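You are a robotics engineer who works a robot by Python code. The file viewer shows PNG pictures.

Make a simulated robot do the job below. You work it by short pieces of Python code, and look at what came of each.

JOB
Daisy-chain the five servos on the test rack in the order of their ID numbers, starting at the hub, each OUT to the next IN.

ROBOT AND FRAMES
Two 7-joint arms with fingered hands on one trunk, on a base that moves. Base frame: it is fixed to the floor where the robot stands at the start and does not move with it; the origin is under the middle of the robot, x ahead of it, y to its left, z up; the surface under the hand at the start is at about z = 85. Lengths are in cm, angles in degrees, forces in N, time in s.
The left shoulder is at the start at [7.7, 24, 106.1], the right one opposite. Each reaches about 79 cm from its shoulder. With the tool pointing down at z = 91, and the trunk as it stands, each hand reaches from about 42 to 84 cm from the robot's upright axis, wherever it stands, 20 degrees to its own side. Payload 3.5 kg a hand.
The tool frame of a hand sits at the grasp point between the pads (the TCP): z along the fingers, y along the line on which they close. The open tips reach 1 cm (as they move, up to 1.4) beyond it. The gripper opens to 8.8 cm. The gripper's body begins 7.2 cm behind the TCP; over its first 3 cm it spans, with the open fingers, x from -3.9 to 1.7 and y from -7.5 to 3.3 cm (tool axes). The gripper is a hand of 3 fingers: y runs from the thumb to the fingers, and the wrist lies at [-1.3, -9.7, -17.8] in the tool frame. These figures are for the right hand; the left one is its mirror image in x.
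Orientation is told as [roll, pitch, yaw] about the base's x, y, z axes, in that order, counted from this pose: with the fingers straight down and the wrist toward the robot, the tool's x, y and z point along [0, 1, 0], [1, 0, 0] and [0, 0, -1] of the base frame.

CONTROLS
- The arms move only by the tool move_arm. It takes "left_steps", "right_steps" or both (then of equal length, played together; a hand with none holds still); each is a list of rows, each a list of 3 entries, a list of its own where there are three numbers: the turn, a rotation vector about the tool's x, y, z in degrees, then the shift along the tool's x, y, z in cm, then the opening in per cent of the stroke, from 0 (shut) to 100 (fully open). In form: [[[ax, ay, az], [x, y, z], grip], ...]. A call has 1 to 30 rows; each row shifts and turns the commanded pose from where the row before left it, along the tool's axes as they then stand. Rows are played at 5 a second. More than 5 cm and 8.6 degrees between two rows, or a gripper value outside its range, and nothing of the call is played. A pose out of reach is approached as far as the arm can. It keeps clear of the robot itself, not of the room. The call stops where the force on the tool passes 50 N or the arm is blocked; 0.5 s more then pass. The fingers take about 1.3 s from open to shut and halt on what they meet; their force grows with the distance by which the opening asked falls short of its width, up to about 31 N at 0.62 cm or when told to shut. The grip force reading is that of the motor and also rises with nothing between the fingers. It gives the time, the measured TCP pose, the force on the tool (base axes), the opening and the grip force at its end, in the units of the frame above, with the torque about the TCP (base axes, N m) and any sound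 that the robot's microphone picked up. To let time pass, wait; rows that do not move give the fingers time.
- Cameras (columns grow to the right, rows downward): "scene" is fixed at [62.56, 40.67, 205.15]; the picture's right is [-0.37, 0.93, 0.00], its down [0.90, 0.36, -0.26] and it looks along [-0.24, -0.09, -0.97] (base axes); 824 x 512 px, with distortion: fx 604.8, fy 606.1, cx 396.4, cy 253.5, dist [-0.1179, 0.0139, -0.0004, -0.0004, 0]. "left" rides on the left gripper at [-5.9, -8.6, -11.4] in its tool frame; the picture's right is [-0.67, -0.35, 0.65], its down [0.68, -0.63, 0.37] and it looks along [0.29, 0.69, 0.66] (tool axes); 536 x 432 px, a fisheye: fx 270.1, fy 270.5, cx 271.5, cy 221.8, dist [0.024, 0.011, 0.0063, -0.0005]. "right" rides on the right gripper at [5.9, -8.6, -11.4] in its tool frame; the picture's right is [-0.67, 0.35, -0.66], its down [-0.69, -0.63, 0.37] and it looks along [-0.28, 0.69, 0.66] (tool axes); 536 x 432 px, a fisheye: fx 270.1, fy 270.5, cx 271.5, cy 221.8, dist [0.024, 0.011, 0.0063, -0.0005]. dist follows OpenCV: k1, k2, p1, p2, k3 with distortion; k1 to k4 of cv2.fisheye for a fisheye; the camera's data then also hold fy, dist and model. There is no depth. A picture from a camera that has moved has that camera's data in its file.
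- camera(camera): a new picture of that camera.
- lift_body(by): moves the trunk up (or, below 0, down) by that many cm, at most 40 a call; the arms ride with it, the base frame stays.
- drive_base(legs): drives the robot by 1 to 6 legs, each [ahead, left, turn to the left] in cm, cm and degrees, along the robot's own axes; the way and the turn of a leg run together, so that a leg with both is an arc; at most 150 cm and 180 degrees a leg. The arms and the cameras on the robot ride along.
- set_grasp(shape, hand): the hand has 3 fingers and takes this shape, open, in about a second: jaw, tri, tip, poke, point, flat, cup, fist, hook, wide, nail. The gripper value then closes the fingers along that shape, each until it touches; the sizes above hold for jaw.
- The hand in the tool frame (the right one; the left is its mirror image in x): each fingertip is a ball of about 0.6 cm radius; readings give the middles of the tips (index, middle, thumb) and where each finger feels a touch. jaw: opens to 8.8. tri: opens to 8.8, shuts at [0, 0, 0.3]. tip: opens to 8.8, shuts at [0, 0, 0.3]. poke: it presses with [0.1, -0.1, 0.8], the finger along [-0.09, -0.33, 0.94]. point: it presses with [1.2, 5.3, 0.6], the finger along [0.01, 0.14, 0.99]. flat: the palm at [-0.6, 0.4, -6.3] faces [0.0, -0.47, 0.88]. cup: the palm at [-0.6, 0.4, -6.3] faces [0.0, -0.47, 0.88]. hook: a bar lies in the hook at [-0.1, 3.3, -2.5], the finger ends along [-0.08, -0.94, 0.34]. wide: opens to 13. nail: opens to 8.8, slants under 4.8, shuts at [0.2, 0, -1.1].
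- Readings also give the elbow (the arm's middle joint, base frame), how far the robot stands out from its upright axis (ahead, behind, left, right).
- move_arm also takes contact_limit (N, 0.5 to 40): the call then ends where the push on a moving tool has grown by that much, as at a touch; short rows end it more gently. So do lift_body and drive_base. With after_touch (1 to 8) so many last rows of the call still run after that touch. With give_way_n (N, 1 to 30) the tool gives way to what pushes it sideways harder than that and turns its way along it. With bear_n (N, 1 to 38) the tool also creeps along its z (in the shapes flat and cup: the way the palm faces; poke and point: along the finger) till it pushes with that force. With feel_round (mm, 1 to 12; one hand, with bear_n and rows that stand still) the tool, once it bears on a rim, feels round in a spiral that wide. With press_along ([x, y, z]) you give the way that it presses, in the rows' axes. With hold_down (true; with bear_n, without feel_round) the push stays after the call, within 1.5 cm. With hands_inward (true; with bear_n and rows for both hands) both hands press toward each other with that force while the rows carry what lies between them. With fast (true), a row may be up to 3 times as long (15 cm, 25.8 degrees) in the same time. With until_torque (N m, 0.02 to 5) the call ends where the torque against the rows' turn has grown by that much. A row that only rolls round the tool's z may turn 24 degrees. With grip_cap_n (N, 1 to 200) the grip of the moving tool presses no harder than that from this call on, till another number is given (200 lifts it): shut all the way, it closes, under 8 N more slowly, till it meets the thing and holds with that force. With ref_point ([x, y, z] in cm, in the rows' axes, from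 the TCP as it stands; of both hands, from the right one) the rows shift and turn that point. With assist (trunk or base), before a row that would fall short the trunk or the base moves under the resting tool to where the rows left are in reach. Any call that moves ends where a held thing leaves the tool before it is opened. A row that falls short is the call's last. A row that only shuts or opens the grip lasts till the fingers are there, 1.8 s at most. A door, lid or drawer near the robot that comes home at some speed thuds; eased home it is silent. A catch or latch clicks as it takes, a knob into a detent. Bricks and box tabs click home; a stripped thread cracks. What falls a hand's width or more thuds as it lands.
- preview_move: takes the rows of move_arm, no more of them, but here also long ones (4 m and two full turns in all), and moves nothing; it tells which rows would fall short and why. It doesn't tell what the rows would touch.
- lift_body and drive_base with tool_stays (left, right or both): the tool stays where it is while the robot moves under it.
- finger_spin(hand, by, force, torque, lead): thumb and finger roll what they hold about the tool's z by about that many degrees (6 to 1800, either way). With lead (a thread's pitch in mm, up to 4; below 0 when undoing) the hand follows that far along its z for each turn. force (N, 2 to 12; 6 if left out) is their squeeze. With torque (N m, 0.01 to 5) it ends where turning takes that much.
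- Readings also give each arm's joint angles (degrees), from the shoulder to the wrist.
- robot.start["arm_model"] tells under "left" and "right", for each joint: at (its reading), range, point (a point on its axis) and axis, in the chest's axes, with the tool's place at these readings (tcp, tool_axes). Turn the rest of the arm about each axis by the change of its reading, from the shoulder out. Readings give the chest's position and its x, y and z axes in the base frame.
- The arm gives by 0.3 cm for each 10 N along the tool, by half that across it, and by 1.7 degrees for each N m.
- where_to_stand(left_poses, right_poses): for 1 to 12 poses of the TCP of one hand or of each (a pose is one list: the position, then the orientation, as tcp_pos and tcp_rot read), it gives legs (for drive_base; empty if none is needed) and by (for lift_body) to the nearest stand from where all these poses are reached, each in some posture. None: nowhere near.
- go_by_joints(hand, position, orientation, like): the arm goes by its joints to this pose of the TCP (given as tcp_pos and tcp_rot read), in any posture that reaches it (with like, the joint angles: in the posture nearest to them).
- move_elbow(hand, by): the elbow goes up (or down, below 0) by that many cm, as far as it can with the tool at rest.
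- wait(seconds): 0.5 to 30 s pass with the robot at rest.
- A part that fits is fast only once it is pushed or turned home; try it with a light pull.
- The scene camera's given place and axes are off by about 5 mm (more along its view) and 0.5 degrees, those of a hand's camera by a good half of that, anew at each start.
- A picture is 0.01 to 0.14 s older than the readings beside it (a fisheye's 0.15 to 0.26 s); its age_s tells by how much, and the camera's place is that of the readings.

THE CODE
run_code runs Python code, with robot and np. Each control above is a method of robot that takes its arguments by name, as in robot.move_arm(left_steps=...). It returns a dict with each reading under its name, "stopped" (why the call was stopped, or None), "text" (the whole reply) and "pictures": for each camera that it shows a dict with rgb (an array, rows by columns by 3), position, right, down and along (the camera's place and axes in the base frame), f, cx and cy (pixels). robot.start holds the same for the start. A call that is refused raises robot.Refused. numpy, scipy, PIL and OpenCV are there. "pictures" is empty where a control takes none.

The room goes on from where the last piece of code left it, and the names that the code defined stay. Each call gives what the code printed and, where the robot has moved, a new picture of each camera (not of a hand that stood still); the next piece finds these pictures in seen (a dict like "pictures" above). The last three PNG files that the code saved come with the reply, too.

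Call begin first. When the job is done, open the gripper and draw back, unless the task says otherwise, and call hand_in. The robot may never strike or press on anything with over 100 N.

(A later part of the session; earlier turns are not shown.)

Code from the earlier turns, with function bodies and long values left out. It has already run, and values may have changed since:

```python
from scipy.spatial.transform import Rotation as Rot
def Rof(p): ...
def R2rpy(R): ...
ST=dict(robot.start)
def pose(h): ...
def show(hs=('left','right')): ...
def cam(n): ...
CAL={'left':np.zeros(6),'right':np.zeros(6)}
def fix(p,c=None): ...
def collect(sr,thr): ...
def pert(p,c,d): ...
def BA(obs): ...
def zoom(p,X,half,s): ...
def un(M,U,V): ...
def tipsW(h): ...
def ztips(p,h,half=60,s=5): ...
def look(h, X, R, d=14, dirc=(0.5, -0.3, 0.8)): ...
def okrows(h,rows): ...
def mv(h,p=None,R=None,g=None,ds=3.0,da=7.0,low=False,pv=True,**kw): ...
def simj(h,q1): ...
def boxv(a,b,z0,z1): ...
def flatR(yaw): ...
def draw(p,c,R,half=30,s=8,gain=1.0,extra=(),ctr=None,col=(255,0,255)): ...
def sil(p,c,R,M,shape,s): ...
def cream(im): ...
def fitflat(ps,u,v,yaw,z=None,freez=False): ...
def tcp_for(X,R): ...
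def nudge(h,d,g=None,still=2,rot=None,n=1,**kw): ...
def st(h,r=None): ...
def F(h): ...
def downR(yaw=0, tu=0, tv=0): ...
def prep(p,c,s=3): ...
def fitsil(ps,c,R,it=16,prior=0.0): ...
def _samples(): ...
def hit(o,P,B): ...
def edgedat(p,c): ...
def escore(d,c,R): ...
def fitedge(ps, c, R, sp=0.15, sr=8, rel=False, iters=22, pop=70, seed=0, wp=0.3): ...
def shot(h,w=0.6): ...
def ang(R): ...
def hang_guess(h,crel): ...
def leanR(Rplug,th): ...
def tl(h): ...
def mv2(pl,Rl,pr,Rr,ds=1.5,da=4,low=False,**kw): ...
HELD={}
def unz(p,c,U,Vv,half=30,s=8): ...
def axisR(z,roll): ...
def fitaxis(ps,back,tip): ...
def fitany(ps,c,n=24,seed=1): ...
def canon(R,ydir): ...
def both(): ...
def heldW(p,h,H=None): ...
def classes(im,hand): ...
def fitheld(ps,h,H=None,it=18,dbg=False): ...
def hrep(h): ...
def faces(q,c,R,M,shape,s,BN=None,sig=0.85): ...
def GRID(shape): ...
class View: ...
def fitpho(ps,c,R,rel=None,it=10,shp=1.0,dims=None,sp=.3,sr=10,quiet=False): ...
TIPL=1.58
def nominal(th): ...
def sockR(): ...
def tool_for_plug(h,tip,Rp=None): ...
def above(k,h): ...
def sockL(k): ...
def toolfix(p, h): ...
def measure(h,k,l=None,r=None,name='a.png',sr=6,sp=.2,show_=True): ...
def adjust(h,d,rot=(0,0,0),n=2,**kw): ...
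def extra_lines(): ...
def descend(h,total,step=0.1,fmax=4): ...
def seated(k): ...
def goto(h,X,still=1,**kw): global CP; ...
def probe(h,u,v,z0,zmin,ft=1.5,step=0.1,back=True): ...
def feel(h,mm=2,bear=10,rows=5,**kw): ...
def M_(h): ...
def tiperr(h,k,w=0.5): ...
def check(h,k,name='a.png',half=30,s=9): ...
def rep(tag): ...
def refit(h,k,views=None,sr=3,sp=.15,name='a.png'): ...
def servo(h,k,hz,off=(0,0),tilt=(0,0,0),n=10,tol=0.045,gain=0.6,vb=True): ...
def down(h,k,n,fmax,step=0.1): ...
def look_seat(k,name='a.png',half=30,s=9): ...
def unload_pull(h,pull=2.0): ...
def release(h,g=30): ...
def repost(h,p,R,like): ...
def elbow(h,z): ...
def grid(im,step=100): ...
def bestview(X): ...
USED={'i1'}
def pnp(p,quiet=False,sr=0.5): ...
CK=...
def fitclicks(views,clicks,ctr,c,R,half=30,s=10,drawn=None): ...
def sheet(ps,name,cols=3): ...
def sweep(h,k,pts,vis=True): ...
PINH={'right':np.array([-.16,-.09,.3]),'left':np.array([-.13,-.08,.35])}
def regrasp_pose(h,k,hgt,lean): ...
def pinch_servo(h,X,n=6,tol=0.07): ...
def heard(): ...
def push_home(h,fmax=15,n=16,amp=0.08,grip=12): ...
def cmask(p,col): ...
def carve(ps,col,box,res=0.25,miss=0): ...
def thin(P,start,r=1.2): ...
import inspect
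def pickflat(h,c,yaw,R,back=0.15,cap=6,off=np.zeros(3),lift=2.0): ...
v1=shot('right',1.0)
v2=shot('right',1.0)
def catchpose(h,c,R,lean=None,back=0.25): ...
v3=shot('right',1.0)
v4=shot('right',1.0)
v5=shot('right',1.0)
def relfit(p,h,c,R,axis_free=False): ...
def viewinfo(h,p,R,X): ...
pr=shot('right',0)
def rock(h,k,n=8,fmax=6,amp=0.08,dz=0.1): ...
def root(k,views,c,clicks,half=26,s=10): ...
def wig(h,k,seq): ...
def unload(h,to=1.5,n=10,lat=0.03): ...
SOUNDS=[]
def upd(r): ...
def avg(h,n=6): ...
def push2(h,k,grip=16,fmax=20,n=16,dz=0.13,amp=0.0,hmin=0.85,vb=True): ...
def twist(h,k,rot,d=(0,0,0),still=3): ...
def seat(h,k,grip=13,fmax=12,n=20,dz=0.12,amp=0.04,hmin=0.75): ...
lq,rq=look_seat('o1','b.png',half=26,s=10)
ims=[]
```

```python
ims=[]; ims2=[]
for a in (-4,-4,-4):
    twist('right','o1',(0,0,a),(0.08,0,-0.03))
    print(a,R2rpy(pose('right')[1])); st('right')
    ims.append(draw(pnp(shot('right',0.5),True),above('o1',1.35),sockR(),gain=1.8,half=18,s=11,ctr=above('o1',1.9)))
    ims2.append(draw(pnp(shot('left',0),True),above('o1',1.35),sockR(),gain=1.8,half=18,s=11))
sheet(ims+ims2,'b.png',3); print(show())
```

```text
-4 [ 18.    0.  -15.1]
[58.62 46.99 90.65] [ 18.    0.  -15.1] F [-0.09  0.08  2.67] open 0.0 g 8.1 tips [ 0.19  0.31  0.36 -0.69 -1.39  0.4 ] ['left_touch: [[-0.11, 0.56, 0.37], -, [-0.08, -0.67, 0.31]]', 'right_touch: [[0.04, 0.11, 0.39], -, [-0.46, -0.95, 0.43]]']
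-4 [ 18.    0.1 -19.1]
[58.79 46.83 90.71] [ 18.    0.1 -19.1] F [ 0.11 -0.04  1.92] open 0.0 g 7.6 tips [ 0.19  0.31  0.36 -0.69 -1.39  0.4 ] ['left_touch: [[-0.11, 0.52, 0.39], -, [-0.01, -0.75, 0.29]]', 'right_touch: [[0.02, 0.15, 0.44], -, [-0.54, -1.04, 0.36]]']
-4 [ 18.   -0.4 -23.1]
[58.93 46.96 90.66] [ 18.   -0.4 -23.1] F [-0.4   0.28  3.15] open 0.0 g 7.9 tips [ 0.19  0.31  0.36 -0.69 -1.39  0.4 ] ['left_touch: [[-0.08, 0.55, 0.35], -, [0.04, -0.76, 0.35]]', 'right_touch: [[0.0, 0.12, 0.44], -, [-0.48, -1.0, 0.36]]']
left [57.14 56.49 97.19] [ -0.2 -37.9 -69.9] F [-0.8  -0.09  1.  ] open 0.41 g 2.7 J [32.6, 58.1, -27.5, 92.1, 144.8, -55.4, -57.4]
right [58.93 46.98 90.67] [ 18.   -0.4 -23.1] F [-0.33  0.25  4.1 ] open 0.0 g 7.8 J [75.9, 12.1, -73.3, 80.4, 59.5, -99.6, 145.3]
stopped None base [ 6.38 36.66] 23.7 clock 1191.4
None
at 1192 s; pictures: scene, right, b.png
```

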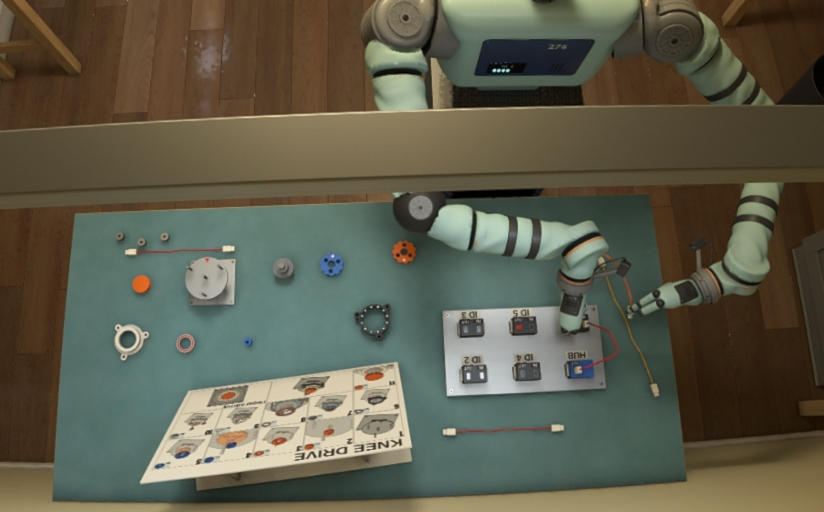

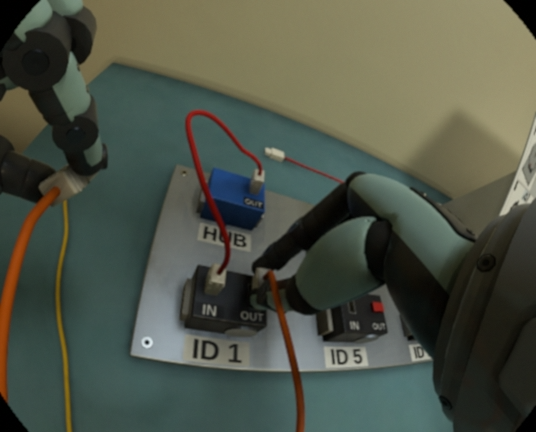

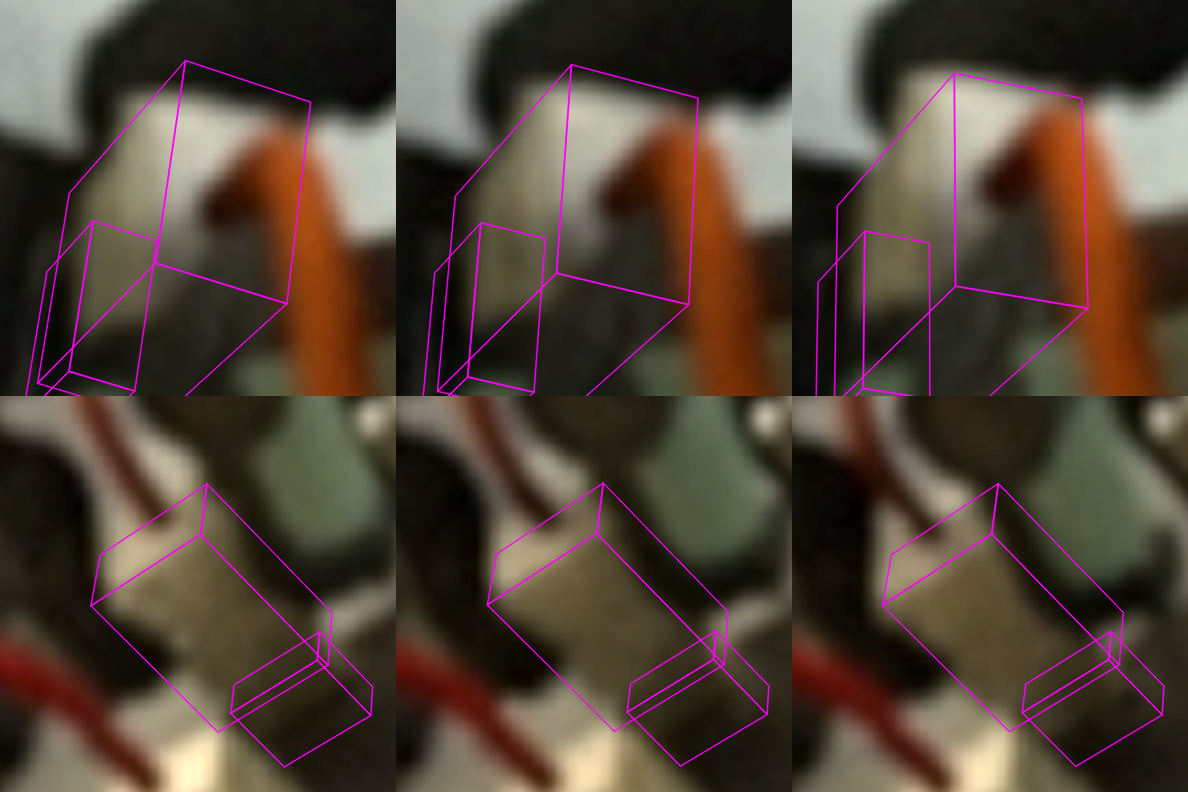

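```python
nudge('right',[0,0,0.25],still=3); print(F('right')); nudge('right',[0,0,0.9],n=3,still=3); st('right')
a3=pnp(avg('right',3),True); a2=pnp(avg('left',3),True)
t,Q=toolfix(a3,'right'); cg=t+Q@np.array([-0.25,-0.45,0.55]); Rg=sockR()
sheet([draw(p,cg,Rg,gain=1.8,half=26,s=10,extra=[sockL('o1')]) for p in (a2,a3)]+[draw(p,cg,None,gain=2.0,half=26,s=10) for p in (a2,a3)],'b.png',2); print(cg-above('o1',0)); print(CK)
```

```text
[0.57 0.03 0.08]
[58.93 46.94 91.68] [ 18.1  -0.5 -23.2] F [-0.18 -0.16 -0.24] open 0.0 g 8.1 tips [ 0.19  0.31  0.36 -0.69 -1.39  0.4 ] ['left_touch: [[-0.05, 0.45, 0.35], -, [-0.01, -0.74, 0.3]]', 'right_touch: [[-0.03, 0.07, 0.4], -, [-0.44, -0.93, 0.41]]']
[0.06 0.32 2.39]
{'A': (0.36, 0.6, -0.84), 'B': (0.36, -0.6, -0.84), 'C': (-0.36, -0.6, -0.84), 'D': (-0.36, 0.6, -0.84), 'E': (0, 0, -0.84), 'a': (0.36, 0.6, 0.84), 'b': (0.36, -0.6, 0.84), 'c': (-0.36, -0.6, 0.84), 'd': (-0.36, 0.6, 0.84), 'na': (0.195, 0.475, 1.58), 'nb': (0.195, -0.475, 1.58), 'nc': (-0.195, -0.475, 1.58), 'nd': (-0.195, 0.475, 1.58)}
at 1200 s; pictures: scene, right, b.png
```

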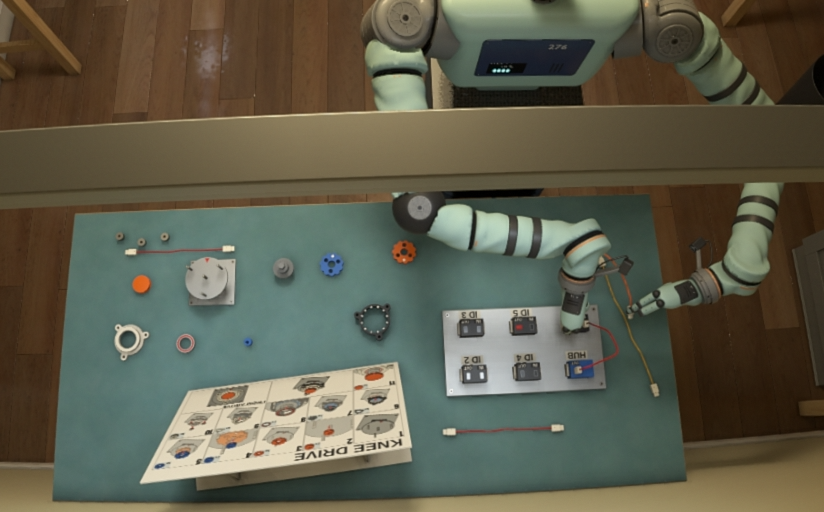

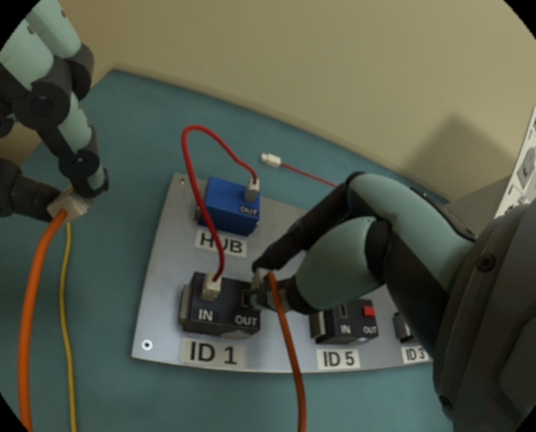

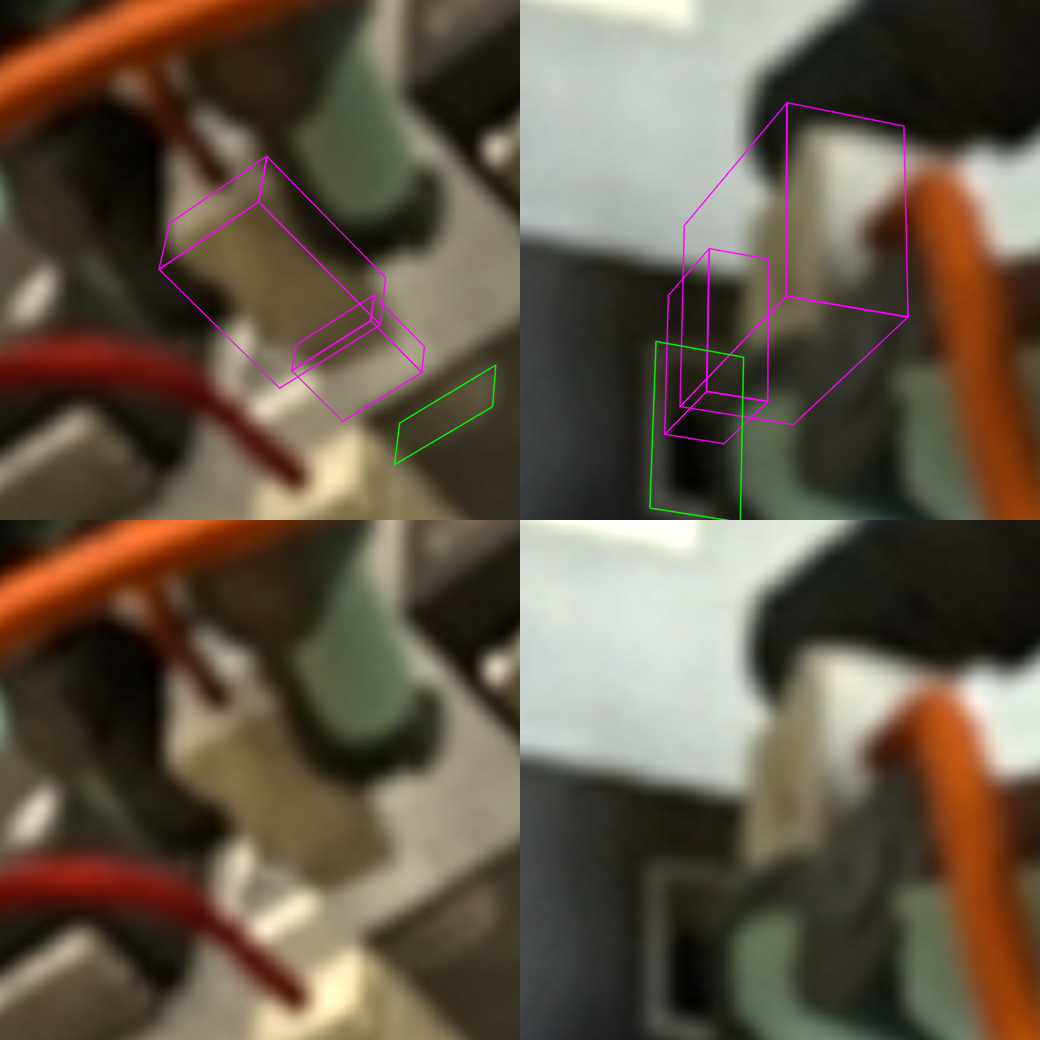

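```python
c,R=fitclicks([a2,a3],[{'E':(222,190),'A':(180,262),'na':(330,374),'nb':(400,338),'B':(265,208)},{'A':(820,126),'E':(874,238),'a':(757,228)}],cg,cg,Rg,half=26,s=10)
print(c-above('o1',0),ang(R),c+TIPL*R[:,2]-above('o1',0))
c2,R2=fitpho([a2,a3],c,R,shp=0.15,sp=0.1,sr=4,it=12,quiet=True); print(c2-above('o1',0),ang(R2),c2+TIPL*R2[:,2]-above('o1',0))
sheet([draw(p,c,R,gain=1.8,half=26,s=10,ctr=cg) for p in (a2,a3)]+[draw(p,c2,R2,gain=1.8,half=26,s=10,ctr=cg) for p in (a2,a3)],'b.png',2)
```

```text
click res [ 0.2  0.4 -1.1 -1.3  0.1  0.4  1.5  0.3  1.2 -1.2 -0.3 -0.2 -0.3 -0.5  0.8 -0.1]
[0.01 0.01 2.43] [-10.85  -6.61  -2.45] [ 0.18 -0.29  0.89]
[ 0.06 -0.01  2.52] [-9.32 -4.97  6.76] [ 0.22 -0.24  0.97]
at 1200 s; pictures: b.png
```

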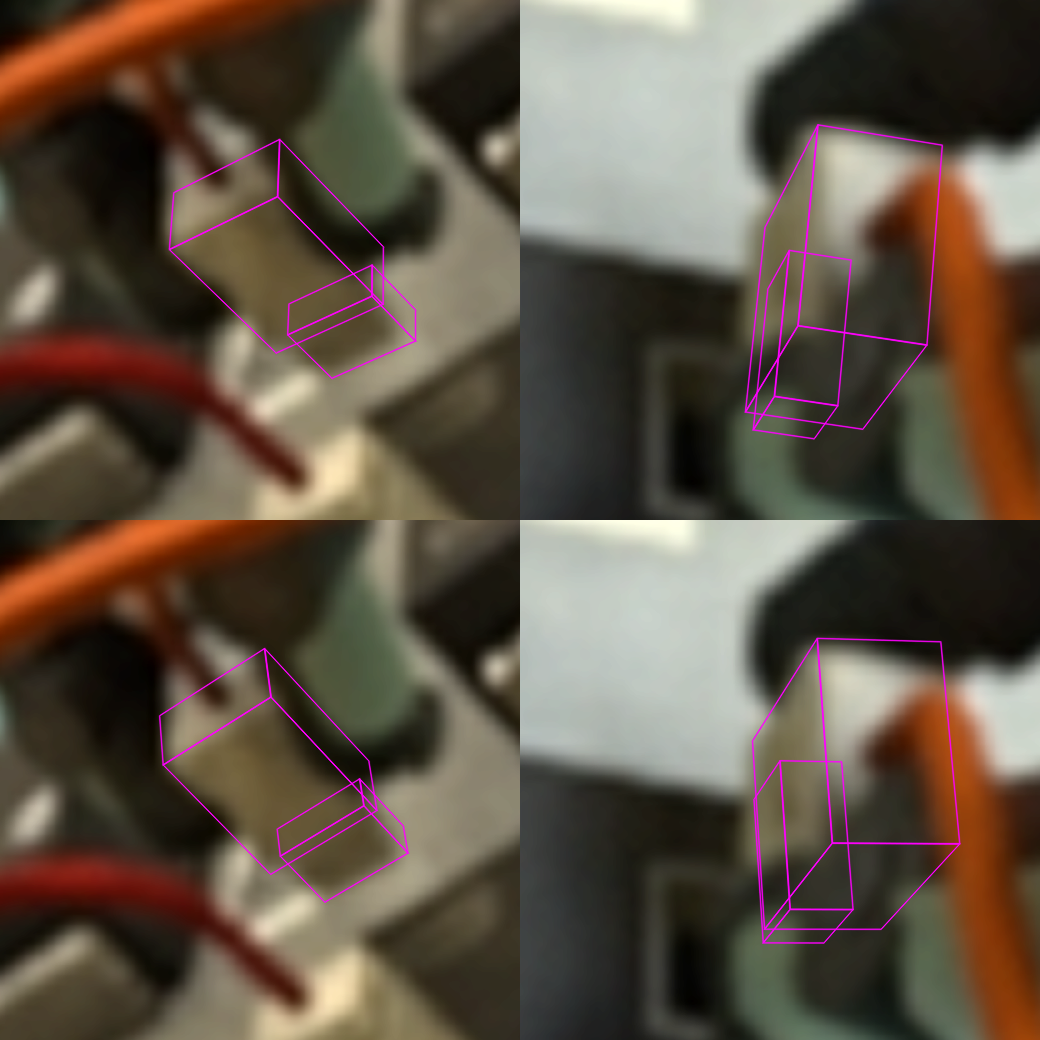

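```python
t,Q=toolfix(a3,'right'); c=above('o1',0)+[0.03,0,2.46]; R=downR(1.5,-10,-5)
HELD['right']=(Q.T@(c-t),Q.T@R); hrep('right')
adjust('right',(0,0,0),(5,2.5,0)); adjust('right',(0,0,0),(5,2.5,0))
servo('right','o1',0.25,tol=0.07,gain=0.45,n=8); q2,q,c,R=check('right','o1','b.png',half=26,s=10)
```

```text
right c [-0.51 -0.35  0.39] nose [-0.42  0.14  0.9 ] wide [0.42 0.9  0.05] tip [-1.18 -0.13  1.79] tool rpy for plug down [ 25.22   8.22 -23.92]
err [ 0.26 -0.41  1.15] ang [0.38 0.15 0.36] F [ 0.14 -0.93  0.1 ]
err [-0.06  0.01  0.25] ang [0.54 0.24 0.31] F [-0.02 -0.54  0.2 ]
tip [ 0.15 -0.08  0.12] [0.5  0.27 0.33]
at 1207 s; pictures: scene, right, b.png
```

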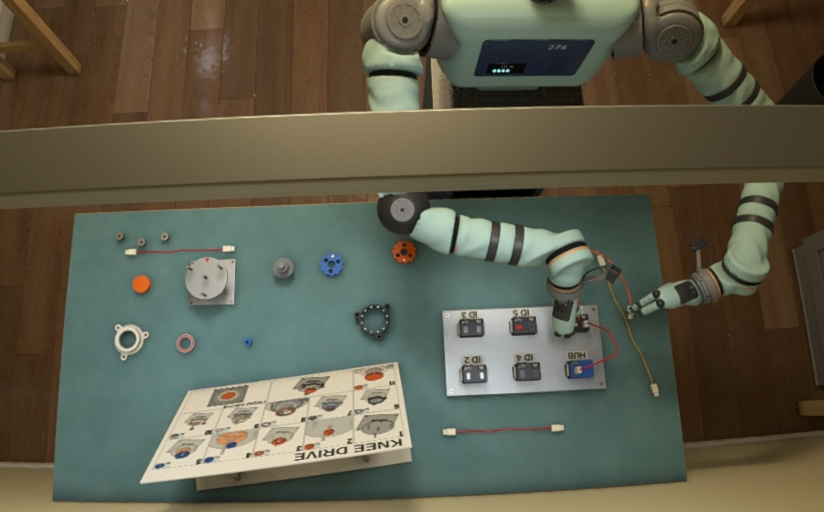

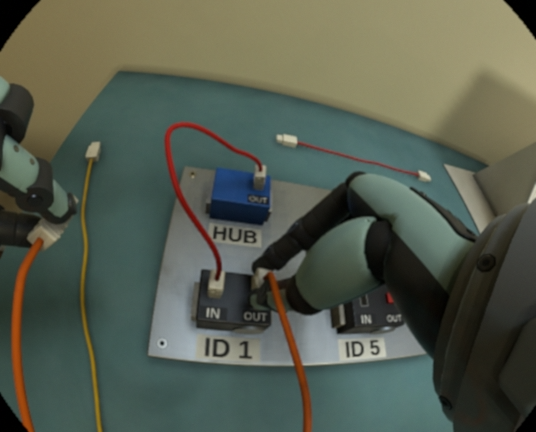

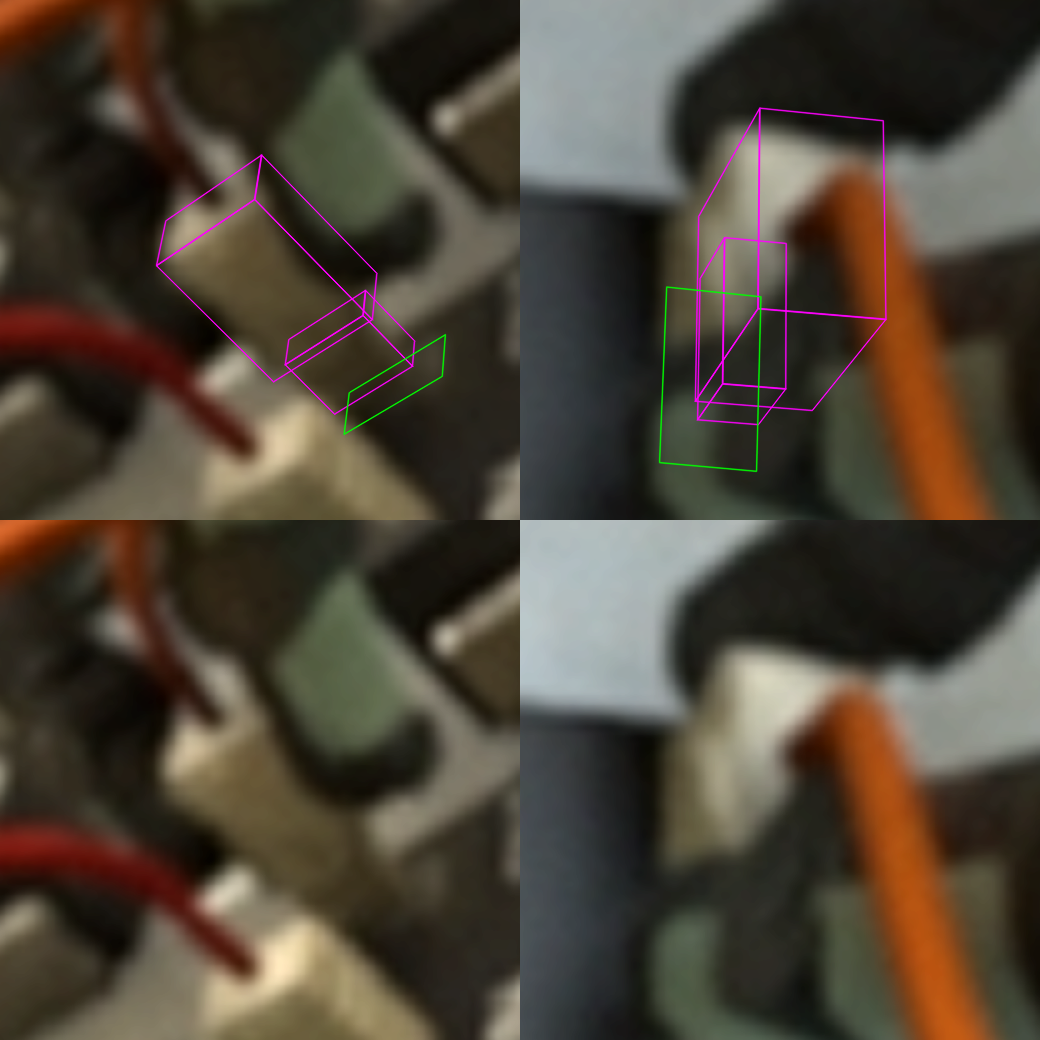

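```python
for p in [v1,v2,v3,v4,v5,pr,rq,a3,q]:
    if p.get('hand')=='right':
        t,Q=p['tools']['right']; t2,Q2=toolfix(p,'right') if p.get('fixed') else (t,Q)
        print(p.get('fixed'),Q.T@(p['position']-t),Q2.T@(p['position']-t2),np.degrees(Rot.from_matrix(Rof(p)@Q).as_rotvec()))
```

```text
None [  5.76  -8.71 -11.25] [  5.76  -8.71 -11.25] [  41.46  -46.65 -130.79]
None [  5.9   -8.43 -11.52] [  5.9   -8.43 -11.52] [  41.42  -46.92 -130.77]
None [  5.77  -8.7  -11.31] [  5.77  -8.7  -11.31] [  41.66  -46.82 -130.66]
None [  5.69  -8.65 -11.37] [  5.69  -8.65 -11.37] [  41.64  -46.97 -130.84]
None [  5.7   -8.6  -11.33] [  5.7   -8.6  -11.33] [  41.57  -46.85 -130.81]
None [  5.9   -8.47 -11.32] [  5.9   -8.47 -11.32] [  41.7   -46.73 -130.69]
True [  6.    -8.7  -11.33] [  6.08  -8.71 -11.25] [  41.83  -47.43 -130.58]
True [  5.96  -8.73 -11.33] [  5.88  -8.74 -11.42] [  41.75  -47.3  -130.68]
True [  5.84  -8.78 -11.35] [  5.91  -8.93 -11.32] [  41.82  -47.68 -130.62]
at 1207 s; pictures: none, as the robot has not moved
```

```python
allp=[]
for k_,v_ in list(globals().items()):
    for p in (v_ if isinstance(v_,(list,tuple)) else [v_]):
        if isinstance(p,dict) and 'tools' in p and 'rgb' in p and p.get('hand') in('left','right') and 'd' not in p: allp.append(p)
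HE={}
for h in ('left','right'):
    o=[];rs=[];seen_=set()
    for p in allp:
        if p['hand']!=h: continue
        key=tuple(np.round(p['tools'][h][0],3))
        if key in seen_: continue
        seen_.add(key); q_=fix(p); t,Q=p['tools'][h]; o.append(Q.T@(q_['position']-t)); rs.append(Rof(q_)@Q)
    o=np.array(o); print(h,len(o),o.mean(0),o.std(0),np.median(o,0))
    HE[h]=(o.mean(0),Rot.from_matrix(rs).mean().as_matrix())
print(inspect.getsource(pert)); print(CAL)
```

```text
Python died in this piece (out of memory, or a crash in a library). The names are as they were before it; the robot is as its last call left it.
at 1207 s; pictures: none, as the robot has not moved
```

```python
allp=[]
for k_ in list(globals().keys()):
    v_=globals()[k_]
    if k_=='allp': continue
    for p_ in (v_ if isinstance(v_,(list,tuple)) else [v_]):
        if isinstance(p_,dict) and 'tools' in p_ and 'rgb' in p_ and p_.get('hand') in('left','right') and 'd' not in p_: allp.append(p_)
print(len(allp))
```

```text
53
at 1207 s; pictures: none, as the robot has not moved
```

```python
HE={}
for h in ('left','right'):
    o=[];rs=[];seen_=set()
    for p in allp:
        if p['hand']!=h: continue
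        key=tuple(np.round(p['tools'][h][0],3))
        if key in seen_: continue
        seen_.add(key); q_=fix(p); t,Q=p['tools'][h]; o.append(Q.T@(q_['position']-t)); rs.append(Rof(q_)@Q)
    o=np.array(o); print(h,len(o),o.mean(0),o.std(0),np.median(o,0))
    U_,_,Vt_=np.linalg.svd(np.mean(rs,0)); HE[h]=(o.mean(0),U_@Vt_)
print(CAL); del allp
```

```text
left 16 [ -5.69  -8.24 -10.97] [0.08 0.09 0.1 ] [ -5.66  -8.19 -11.01]
right 17 [  5.97  -8.8  -11.28] [0.07 0.09 0.1 ] [  5.95  -8.82 -11.26]
{'left': array([ 0.03,  0.15,  0.57, -0.38, -0.19, -0.06]), 'right': array([-0.23,  0.04, -0.1 ,  0.37,  0.32,  0.14])}
at 1207 s; pictures: none, as the robot has not moved
```

```python
def toolfix(p,h):
    q=fix(p); o,A=HE[h]; Q=Rof(q).T@A; return q['position']-Q@o,Q
def shot(h,w=0.6):
    if w: upd(robot.wait(seconds=w))
    p=cam(h); p['tool']=pose(h) if h!='scene' else None; p['hand']=h; p['tools']={k:pose(k) for k in('left','right')}
    if h!='scene': p['tools'][h]=toolfix(p,h); p['tool']=p['tools'][h]
    return p
t,Q=toolfix(a3,'right'); c=above('o1',0)+[0.03,0,2.46]; R=downR(1.5,-10,-5)
HELD['right']=(Q.T@(c-t),Q.T@R); hrep('right')
for i in range(3):
    p=shot('right',0.5); q=pnp(p); print(pose('right')[0],p['tools']['right'][0],toolfix(q,'right')[0])
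q2,q,c,R=check('right','o1','b.png',half=26,s=10)
```

```text
right c [-0.41 -0.4   0.52] nose [-0.42  0.14  0.9 ] wide [0.42 0.91 0.05] tip [-1.07 -0.17  1.93] tool rpy for plug down [ 25.15   8.3  -23.78]
pnp right ['L1', 'LH', 'L5', 'Toh', 'Ti1', 'To1', 'Ti5', 'To5'] [ 0.08 -0.13 -0.03  0.01  0.06 -0.03] rms 0.06
[59.06 46.98 90.86] [58.95 46.94 90.92] [59.04 46.81 90.88]
pnp right ['L1', 'LH', 'L5', 'Toh', 'Ti1', 'To1', 'Ti5', 'To5'] [ 0.08 -0.13 -0.03  0.    0.06 -0.03] rms 0.06
[59.06 46.98 90.86] [58.95 46.94 90.92] [59.04 46.81 90.88]
pnp right ['L1', 'LH', 'L5', 'Toh', 'Ti1', 'To1', 'Ti5', 'To5'] [ 0.08 -0.13 -0.03  0.01  0.06 -0.03] rms 0.07
[59.06 46.98 90.86] [58.95 46.94 90.92] [59.04 46.81 90.88]
tip [0.06 0.04 0.11] [ 0.48 -0.03  0.11]
at 1209 s; pictures: scene, b.png
```

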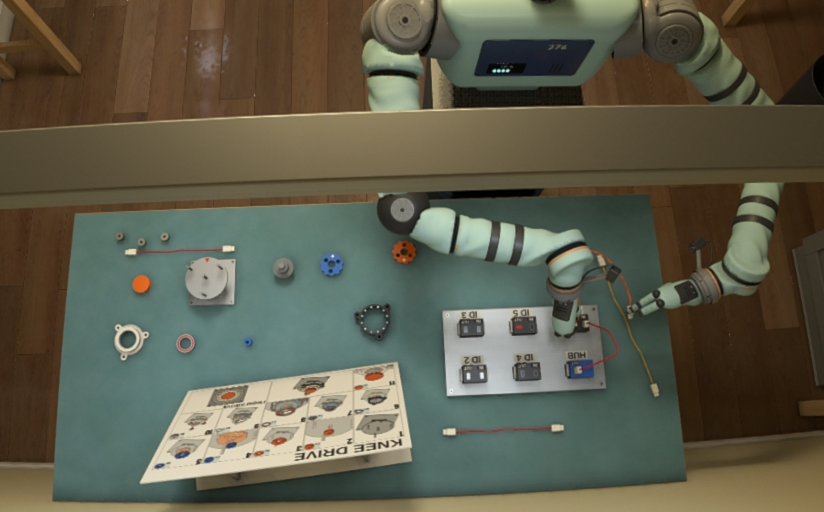

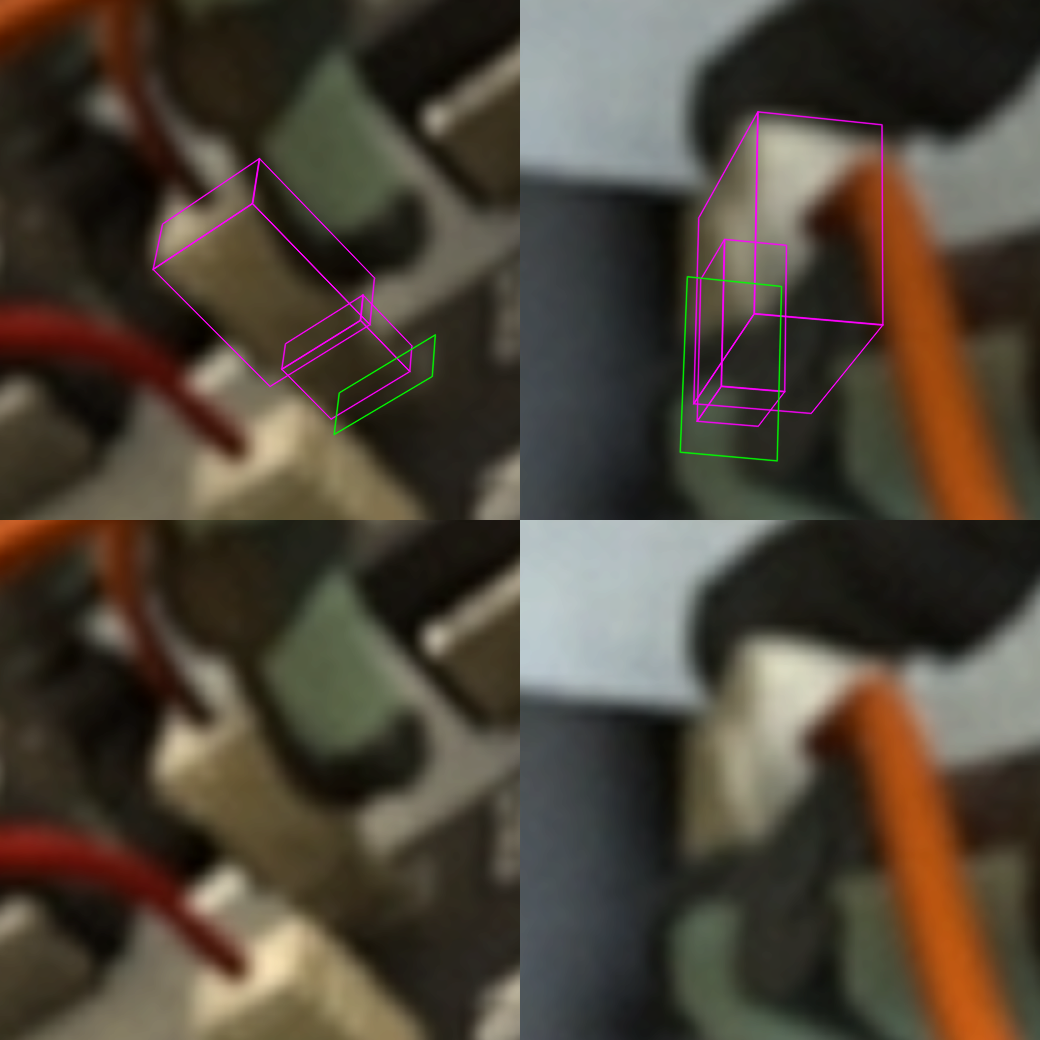

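```python
adjust('right',(-0.04,-0.04,0),(0,0,1),n=1,still=2)
down('right','o1',5,2.0)
wig('right','o1',[((0.08,0,-0.08),(0,0,0)),((-0.16,0,-0.08),(0,0,0)),((0.16,0,-0.08),(0,0,0)),((-0.08,0,-0.08),(0,0,0))])
q2,q,c,R=check('right','o1','b.png',half=26,s=10)
```

```text
tip [ 0.09 -0.01  0.06] F [ 0.1  -0.08  0.17] []
tip [ 0.04 -0.01 -0.04] F [-0.02 -0.14  0.51] []
tip [ 0.06 -0.02 -0.13] F [-0.01 -0.06  1.06] []
tip [ 0.05 -0.03 -0.21] F [0.03 0.23 2.44] []
(0.08, 0, -0.08) (0, 0, 0) tip [ 0.1  -0.03 -0.24] [0.5 0.1 1.1] F [-1.56  0.16  3.83] []
(-0.16, 0, -0.08) (0, 0, 0) tip [ 0.02 -0.03 -0.26] [0.4 0.1 1.1] F [0.2  0.06 3.66] []
(0.16, 0, -0.08) (0, 0, 0) tip [ 0.09 -0.03 -0.28] [0.5 0.1 1.1] F [-1.8   0.24  4.19] []
(-0.08, 0, -0.08) (0, 0, 0) tip [ 0.05 -0.03 -0.31] [0.5 0.  1.1] F [-1.52  0.31  5.82] []
tip [ 0.05 -0.03 -0.31] [0.52 0.02 1.14]
at 1219 s; pictures: scene, right, b.png
```

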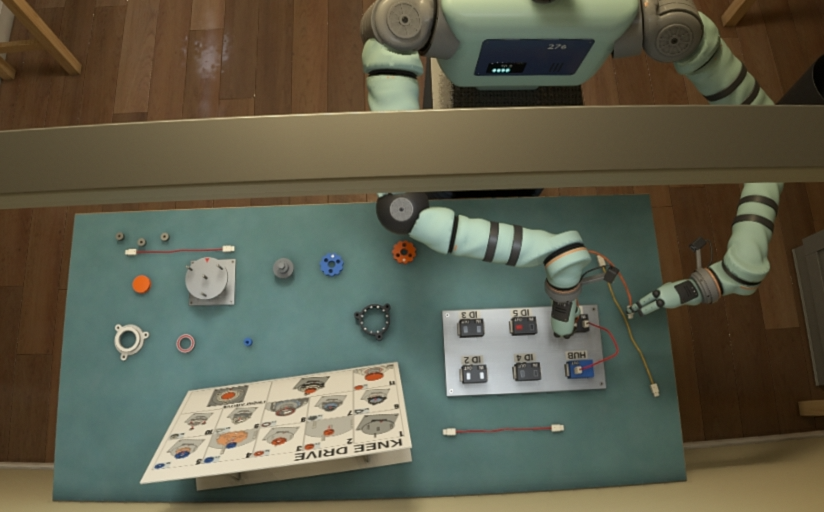

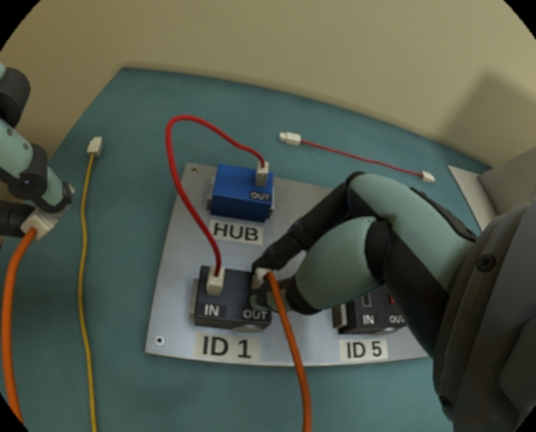

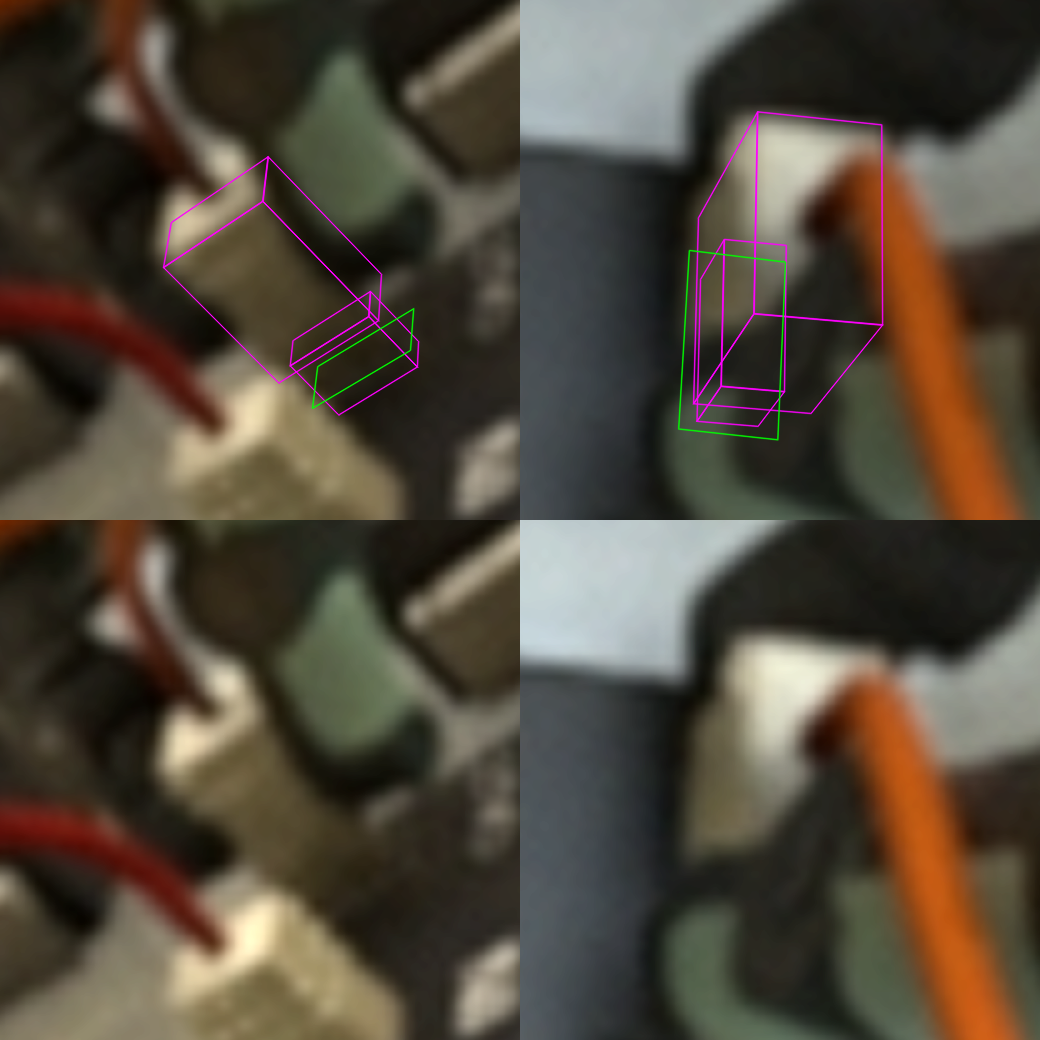

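```python
def seat(h,k,grip=10,fmax=12,n=20,dz=0.11,amp=0.05,hmin=0.72,zmin=-1.15):
    nudge(h,[0,0,0],still=1,grip_cap_n=grip); sg=-1; n0=len(SOUNDS)
    for i in range(n):
        f=F(h); lat=np.clip(f[:2]*[0.03,0.012],-.06,.06)
        r=nudge(h,[lat[0]+sg*amp*(1 if i==0 else 2),lat[1],-dz],still=3); sg=-sg; f=F(h); op=ST[h+'_opening']
        e,a,q,_=tiperr(h,k,0); t,Q=toolfix(q,h); hp=(t+Q@PINH[h])-above(k,0)
        print(i,'tip',e,'pinch h',hp[2].round(2),'F',f,'open',op)
        if f[2]>fmax or r['stopped'] or hp[2]<hmin or e[2]<zmin: break
    return len(SOUNDS)>n0
print(seat('right','o1',grip=9,fmax=11.5)); st('right')
lq,rq=look_seat('o1','b.png',half=26,s=10)
```

```text
0 tip [ 0.01 -0.04 -0.39] pinch h 1.45 F [1.28 0.48 6.15] open 0.0
1 tip [ 0.03 -0.04 -0.44] pinch h 1.4 F [-0.02  0.63  7.93] open 0.0
2 tip [-0.04  0.03 -0.54] pinch h 1.3 F [0.65 0.21 8.43] open 0.0
3 tip [ 0.02  0.01 -0.63] pinch h 1.21 F [-1.43 -0.06  9.35] open 0.0
4 tip [-0.02 -0.02 -0.68] pinch h 1.16 F [ 0.77  0.01 10.  ] open 0.0
5 tip [ 0.03 -0.02 -0.78] pinch h 1.06 F [-1.    0.2   8.41] open 0.0
*** ['heard: snap']
6 tip [-0.01 -0.04 -0.94] pinch h 0.9 F [0.5  0.46 8.38] open 0.0
7 tip [ 0.02 -0.   -0.96] pinch h 0.88 F [-0.68 -1.57 12.56] open 0.0
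True
[58.95 46.86 89.85] [ 25.6   8.6 -21.9] F [-1.26 -1.63 12.5 ] open 0.0 g 9.1 tips [ 0.14  0.2   0.37 -0.7  -1.39  0.42] []
at 1228 s; pictures: scene, right, b.png
```

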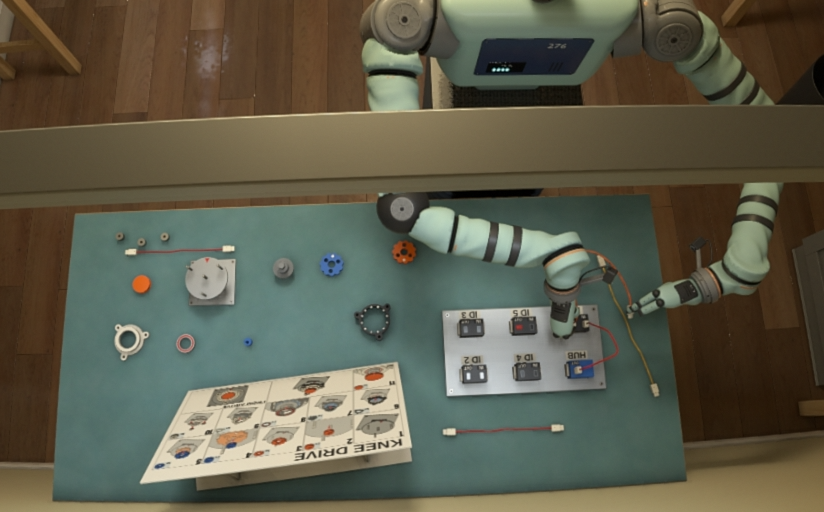

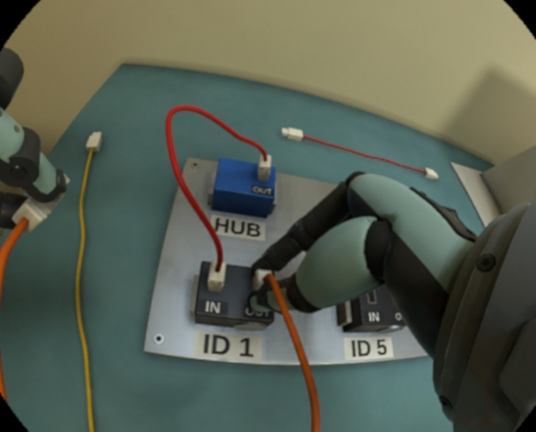

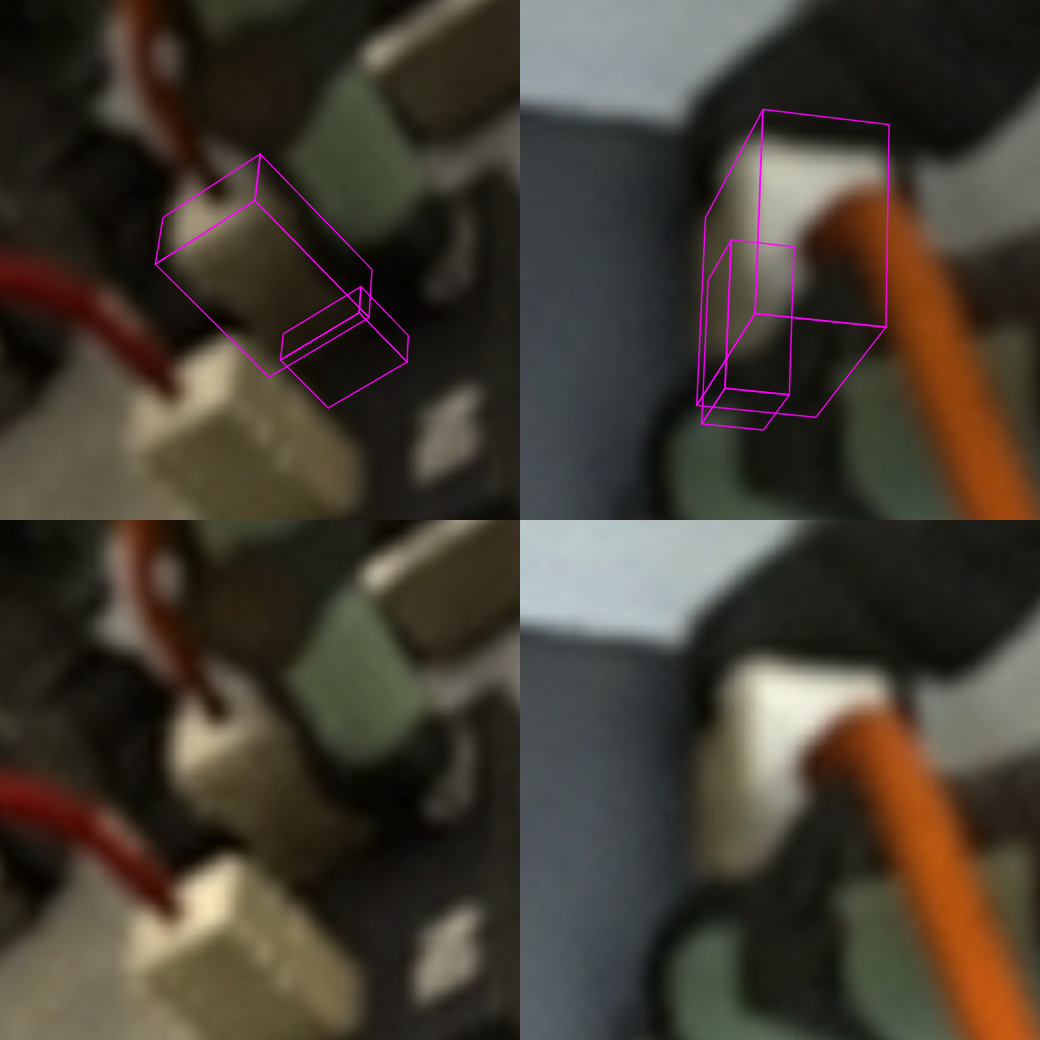

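```python
USED.add('o1')
unload('right',4.0); nudge('right',[0,0,0],g=30,still=3); st('right')
lq,rq=look_seat('o1','a.png',half=26,s=10)
t,Q=pose('right'); mv('right',t+[0,-1.5,1.0],ds=0.5,low=True); mv('right',t+[0,-4.5,3],ds=0.7,low=True); st('right')
lq,rq=look_seat('o1','b.png',half=26,s=10)
```

```text
[-0.7  -1.09  8.75]; [-0.37  0.14  3.43]; 
[58.92 46.77 89.67] [ 25.5   8.5 -21.9] F [-0.46 -0.19  1.09] open 2.86 g 0.1 tips [-0.09  1.9   0.32 -0.07 -1.95  0.18] ['left_touch: [[-0.12, 0.55, 0.38], -, [0.04, -0.7, 0.37]]']
[58.94 42.31 92.7 ] [ 25.5   8.5 -21.9] F [-0.04 -0.09  0.1 ] open 2.86 g 0.1 tips [-0.09  1.9   0.32 -0.07 -1.95  0.18] ['left_touch: [[-0.08, 0.5, 0.39], -, [0.04, -0.65, 0.34]]']
at 1235 s; pictures: scene, right, a.png, b.png
```

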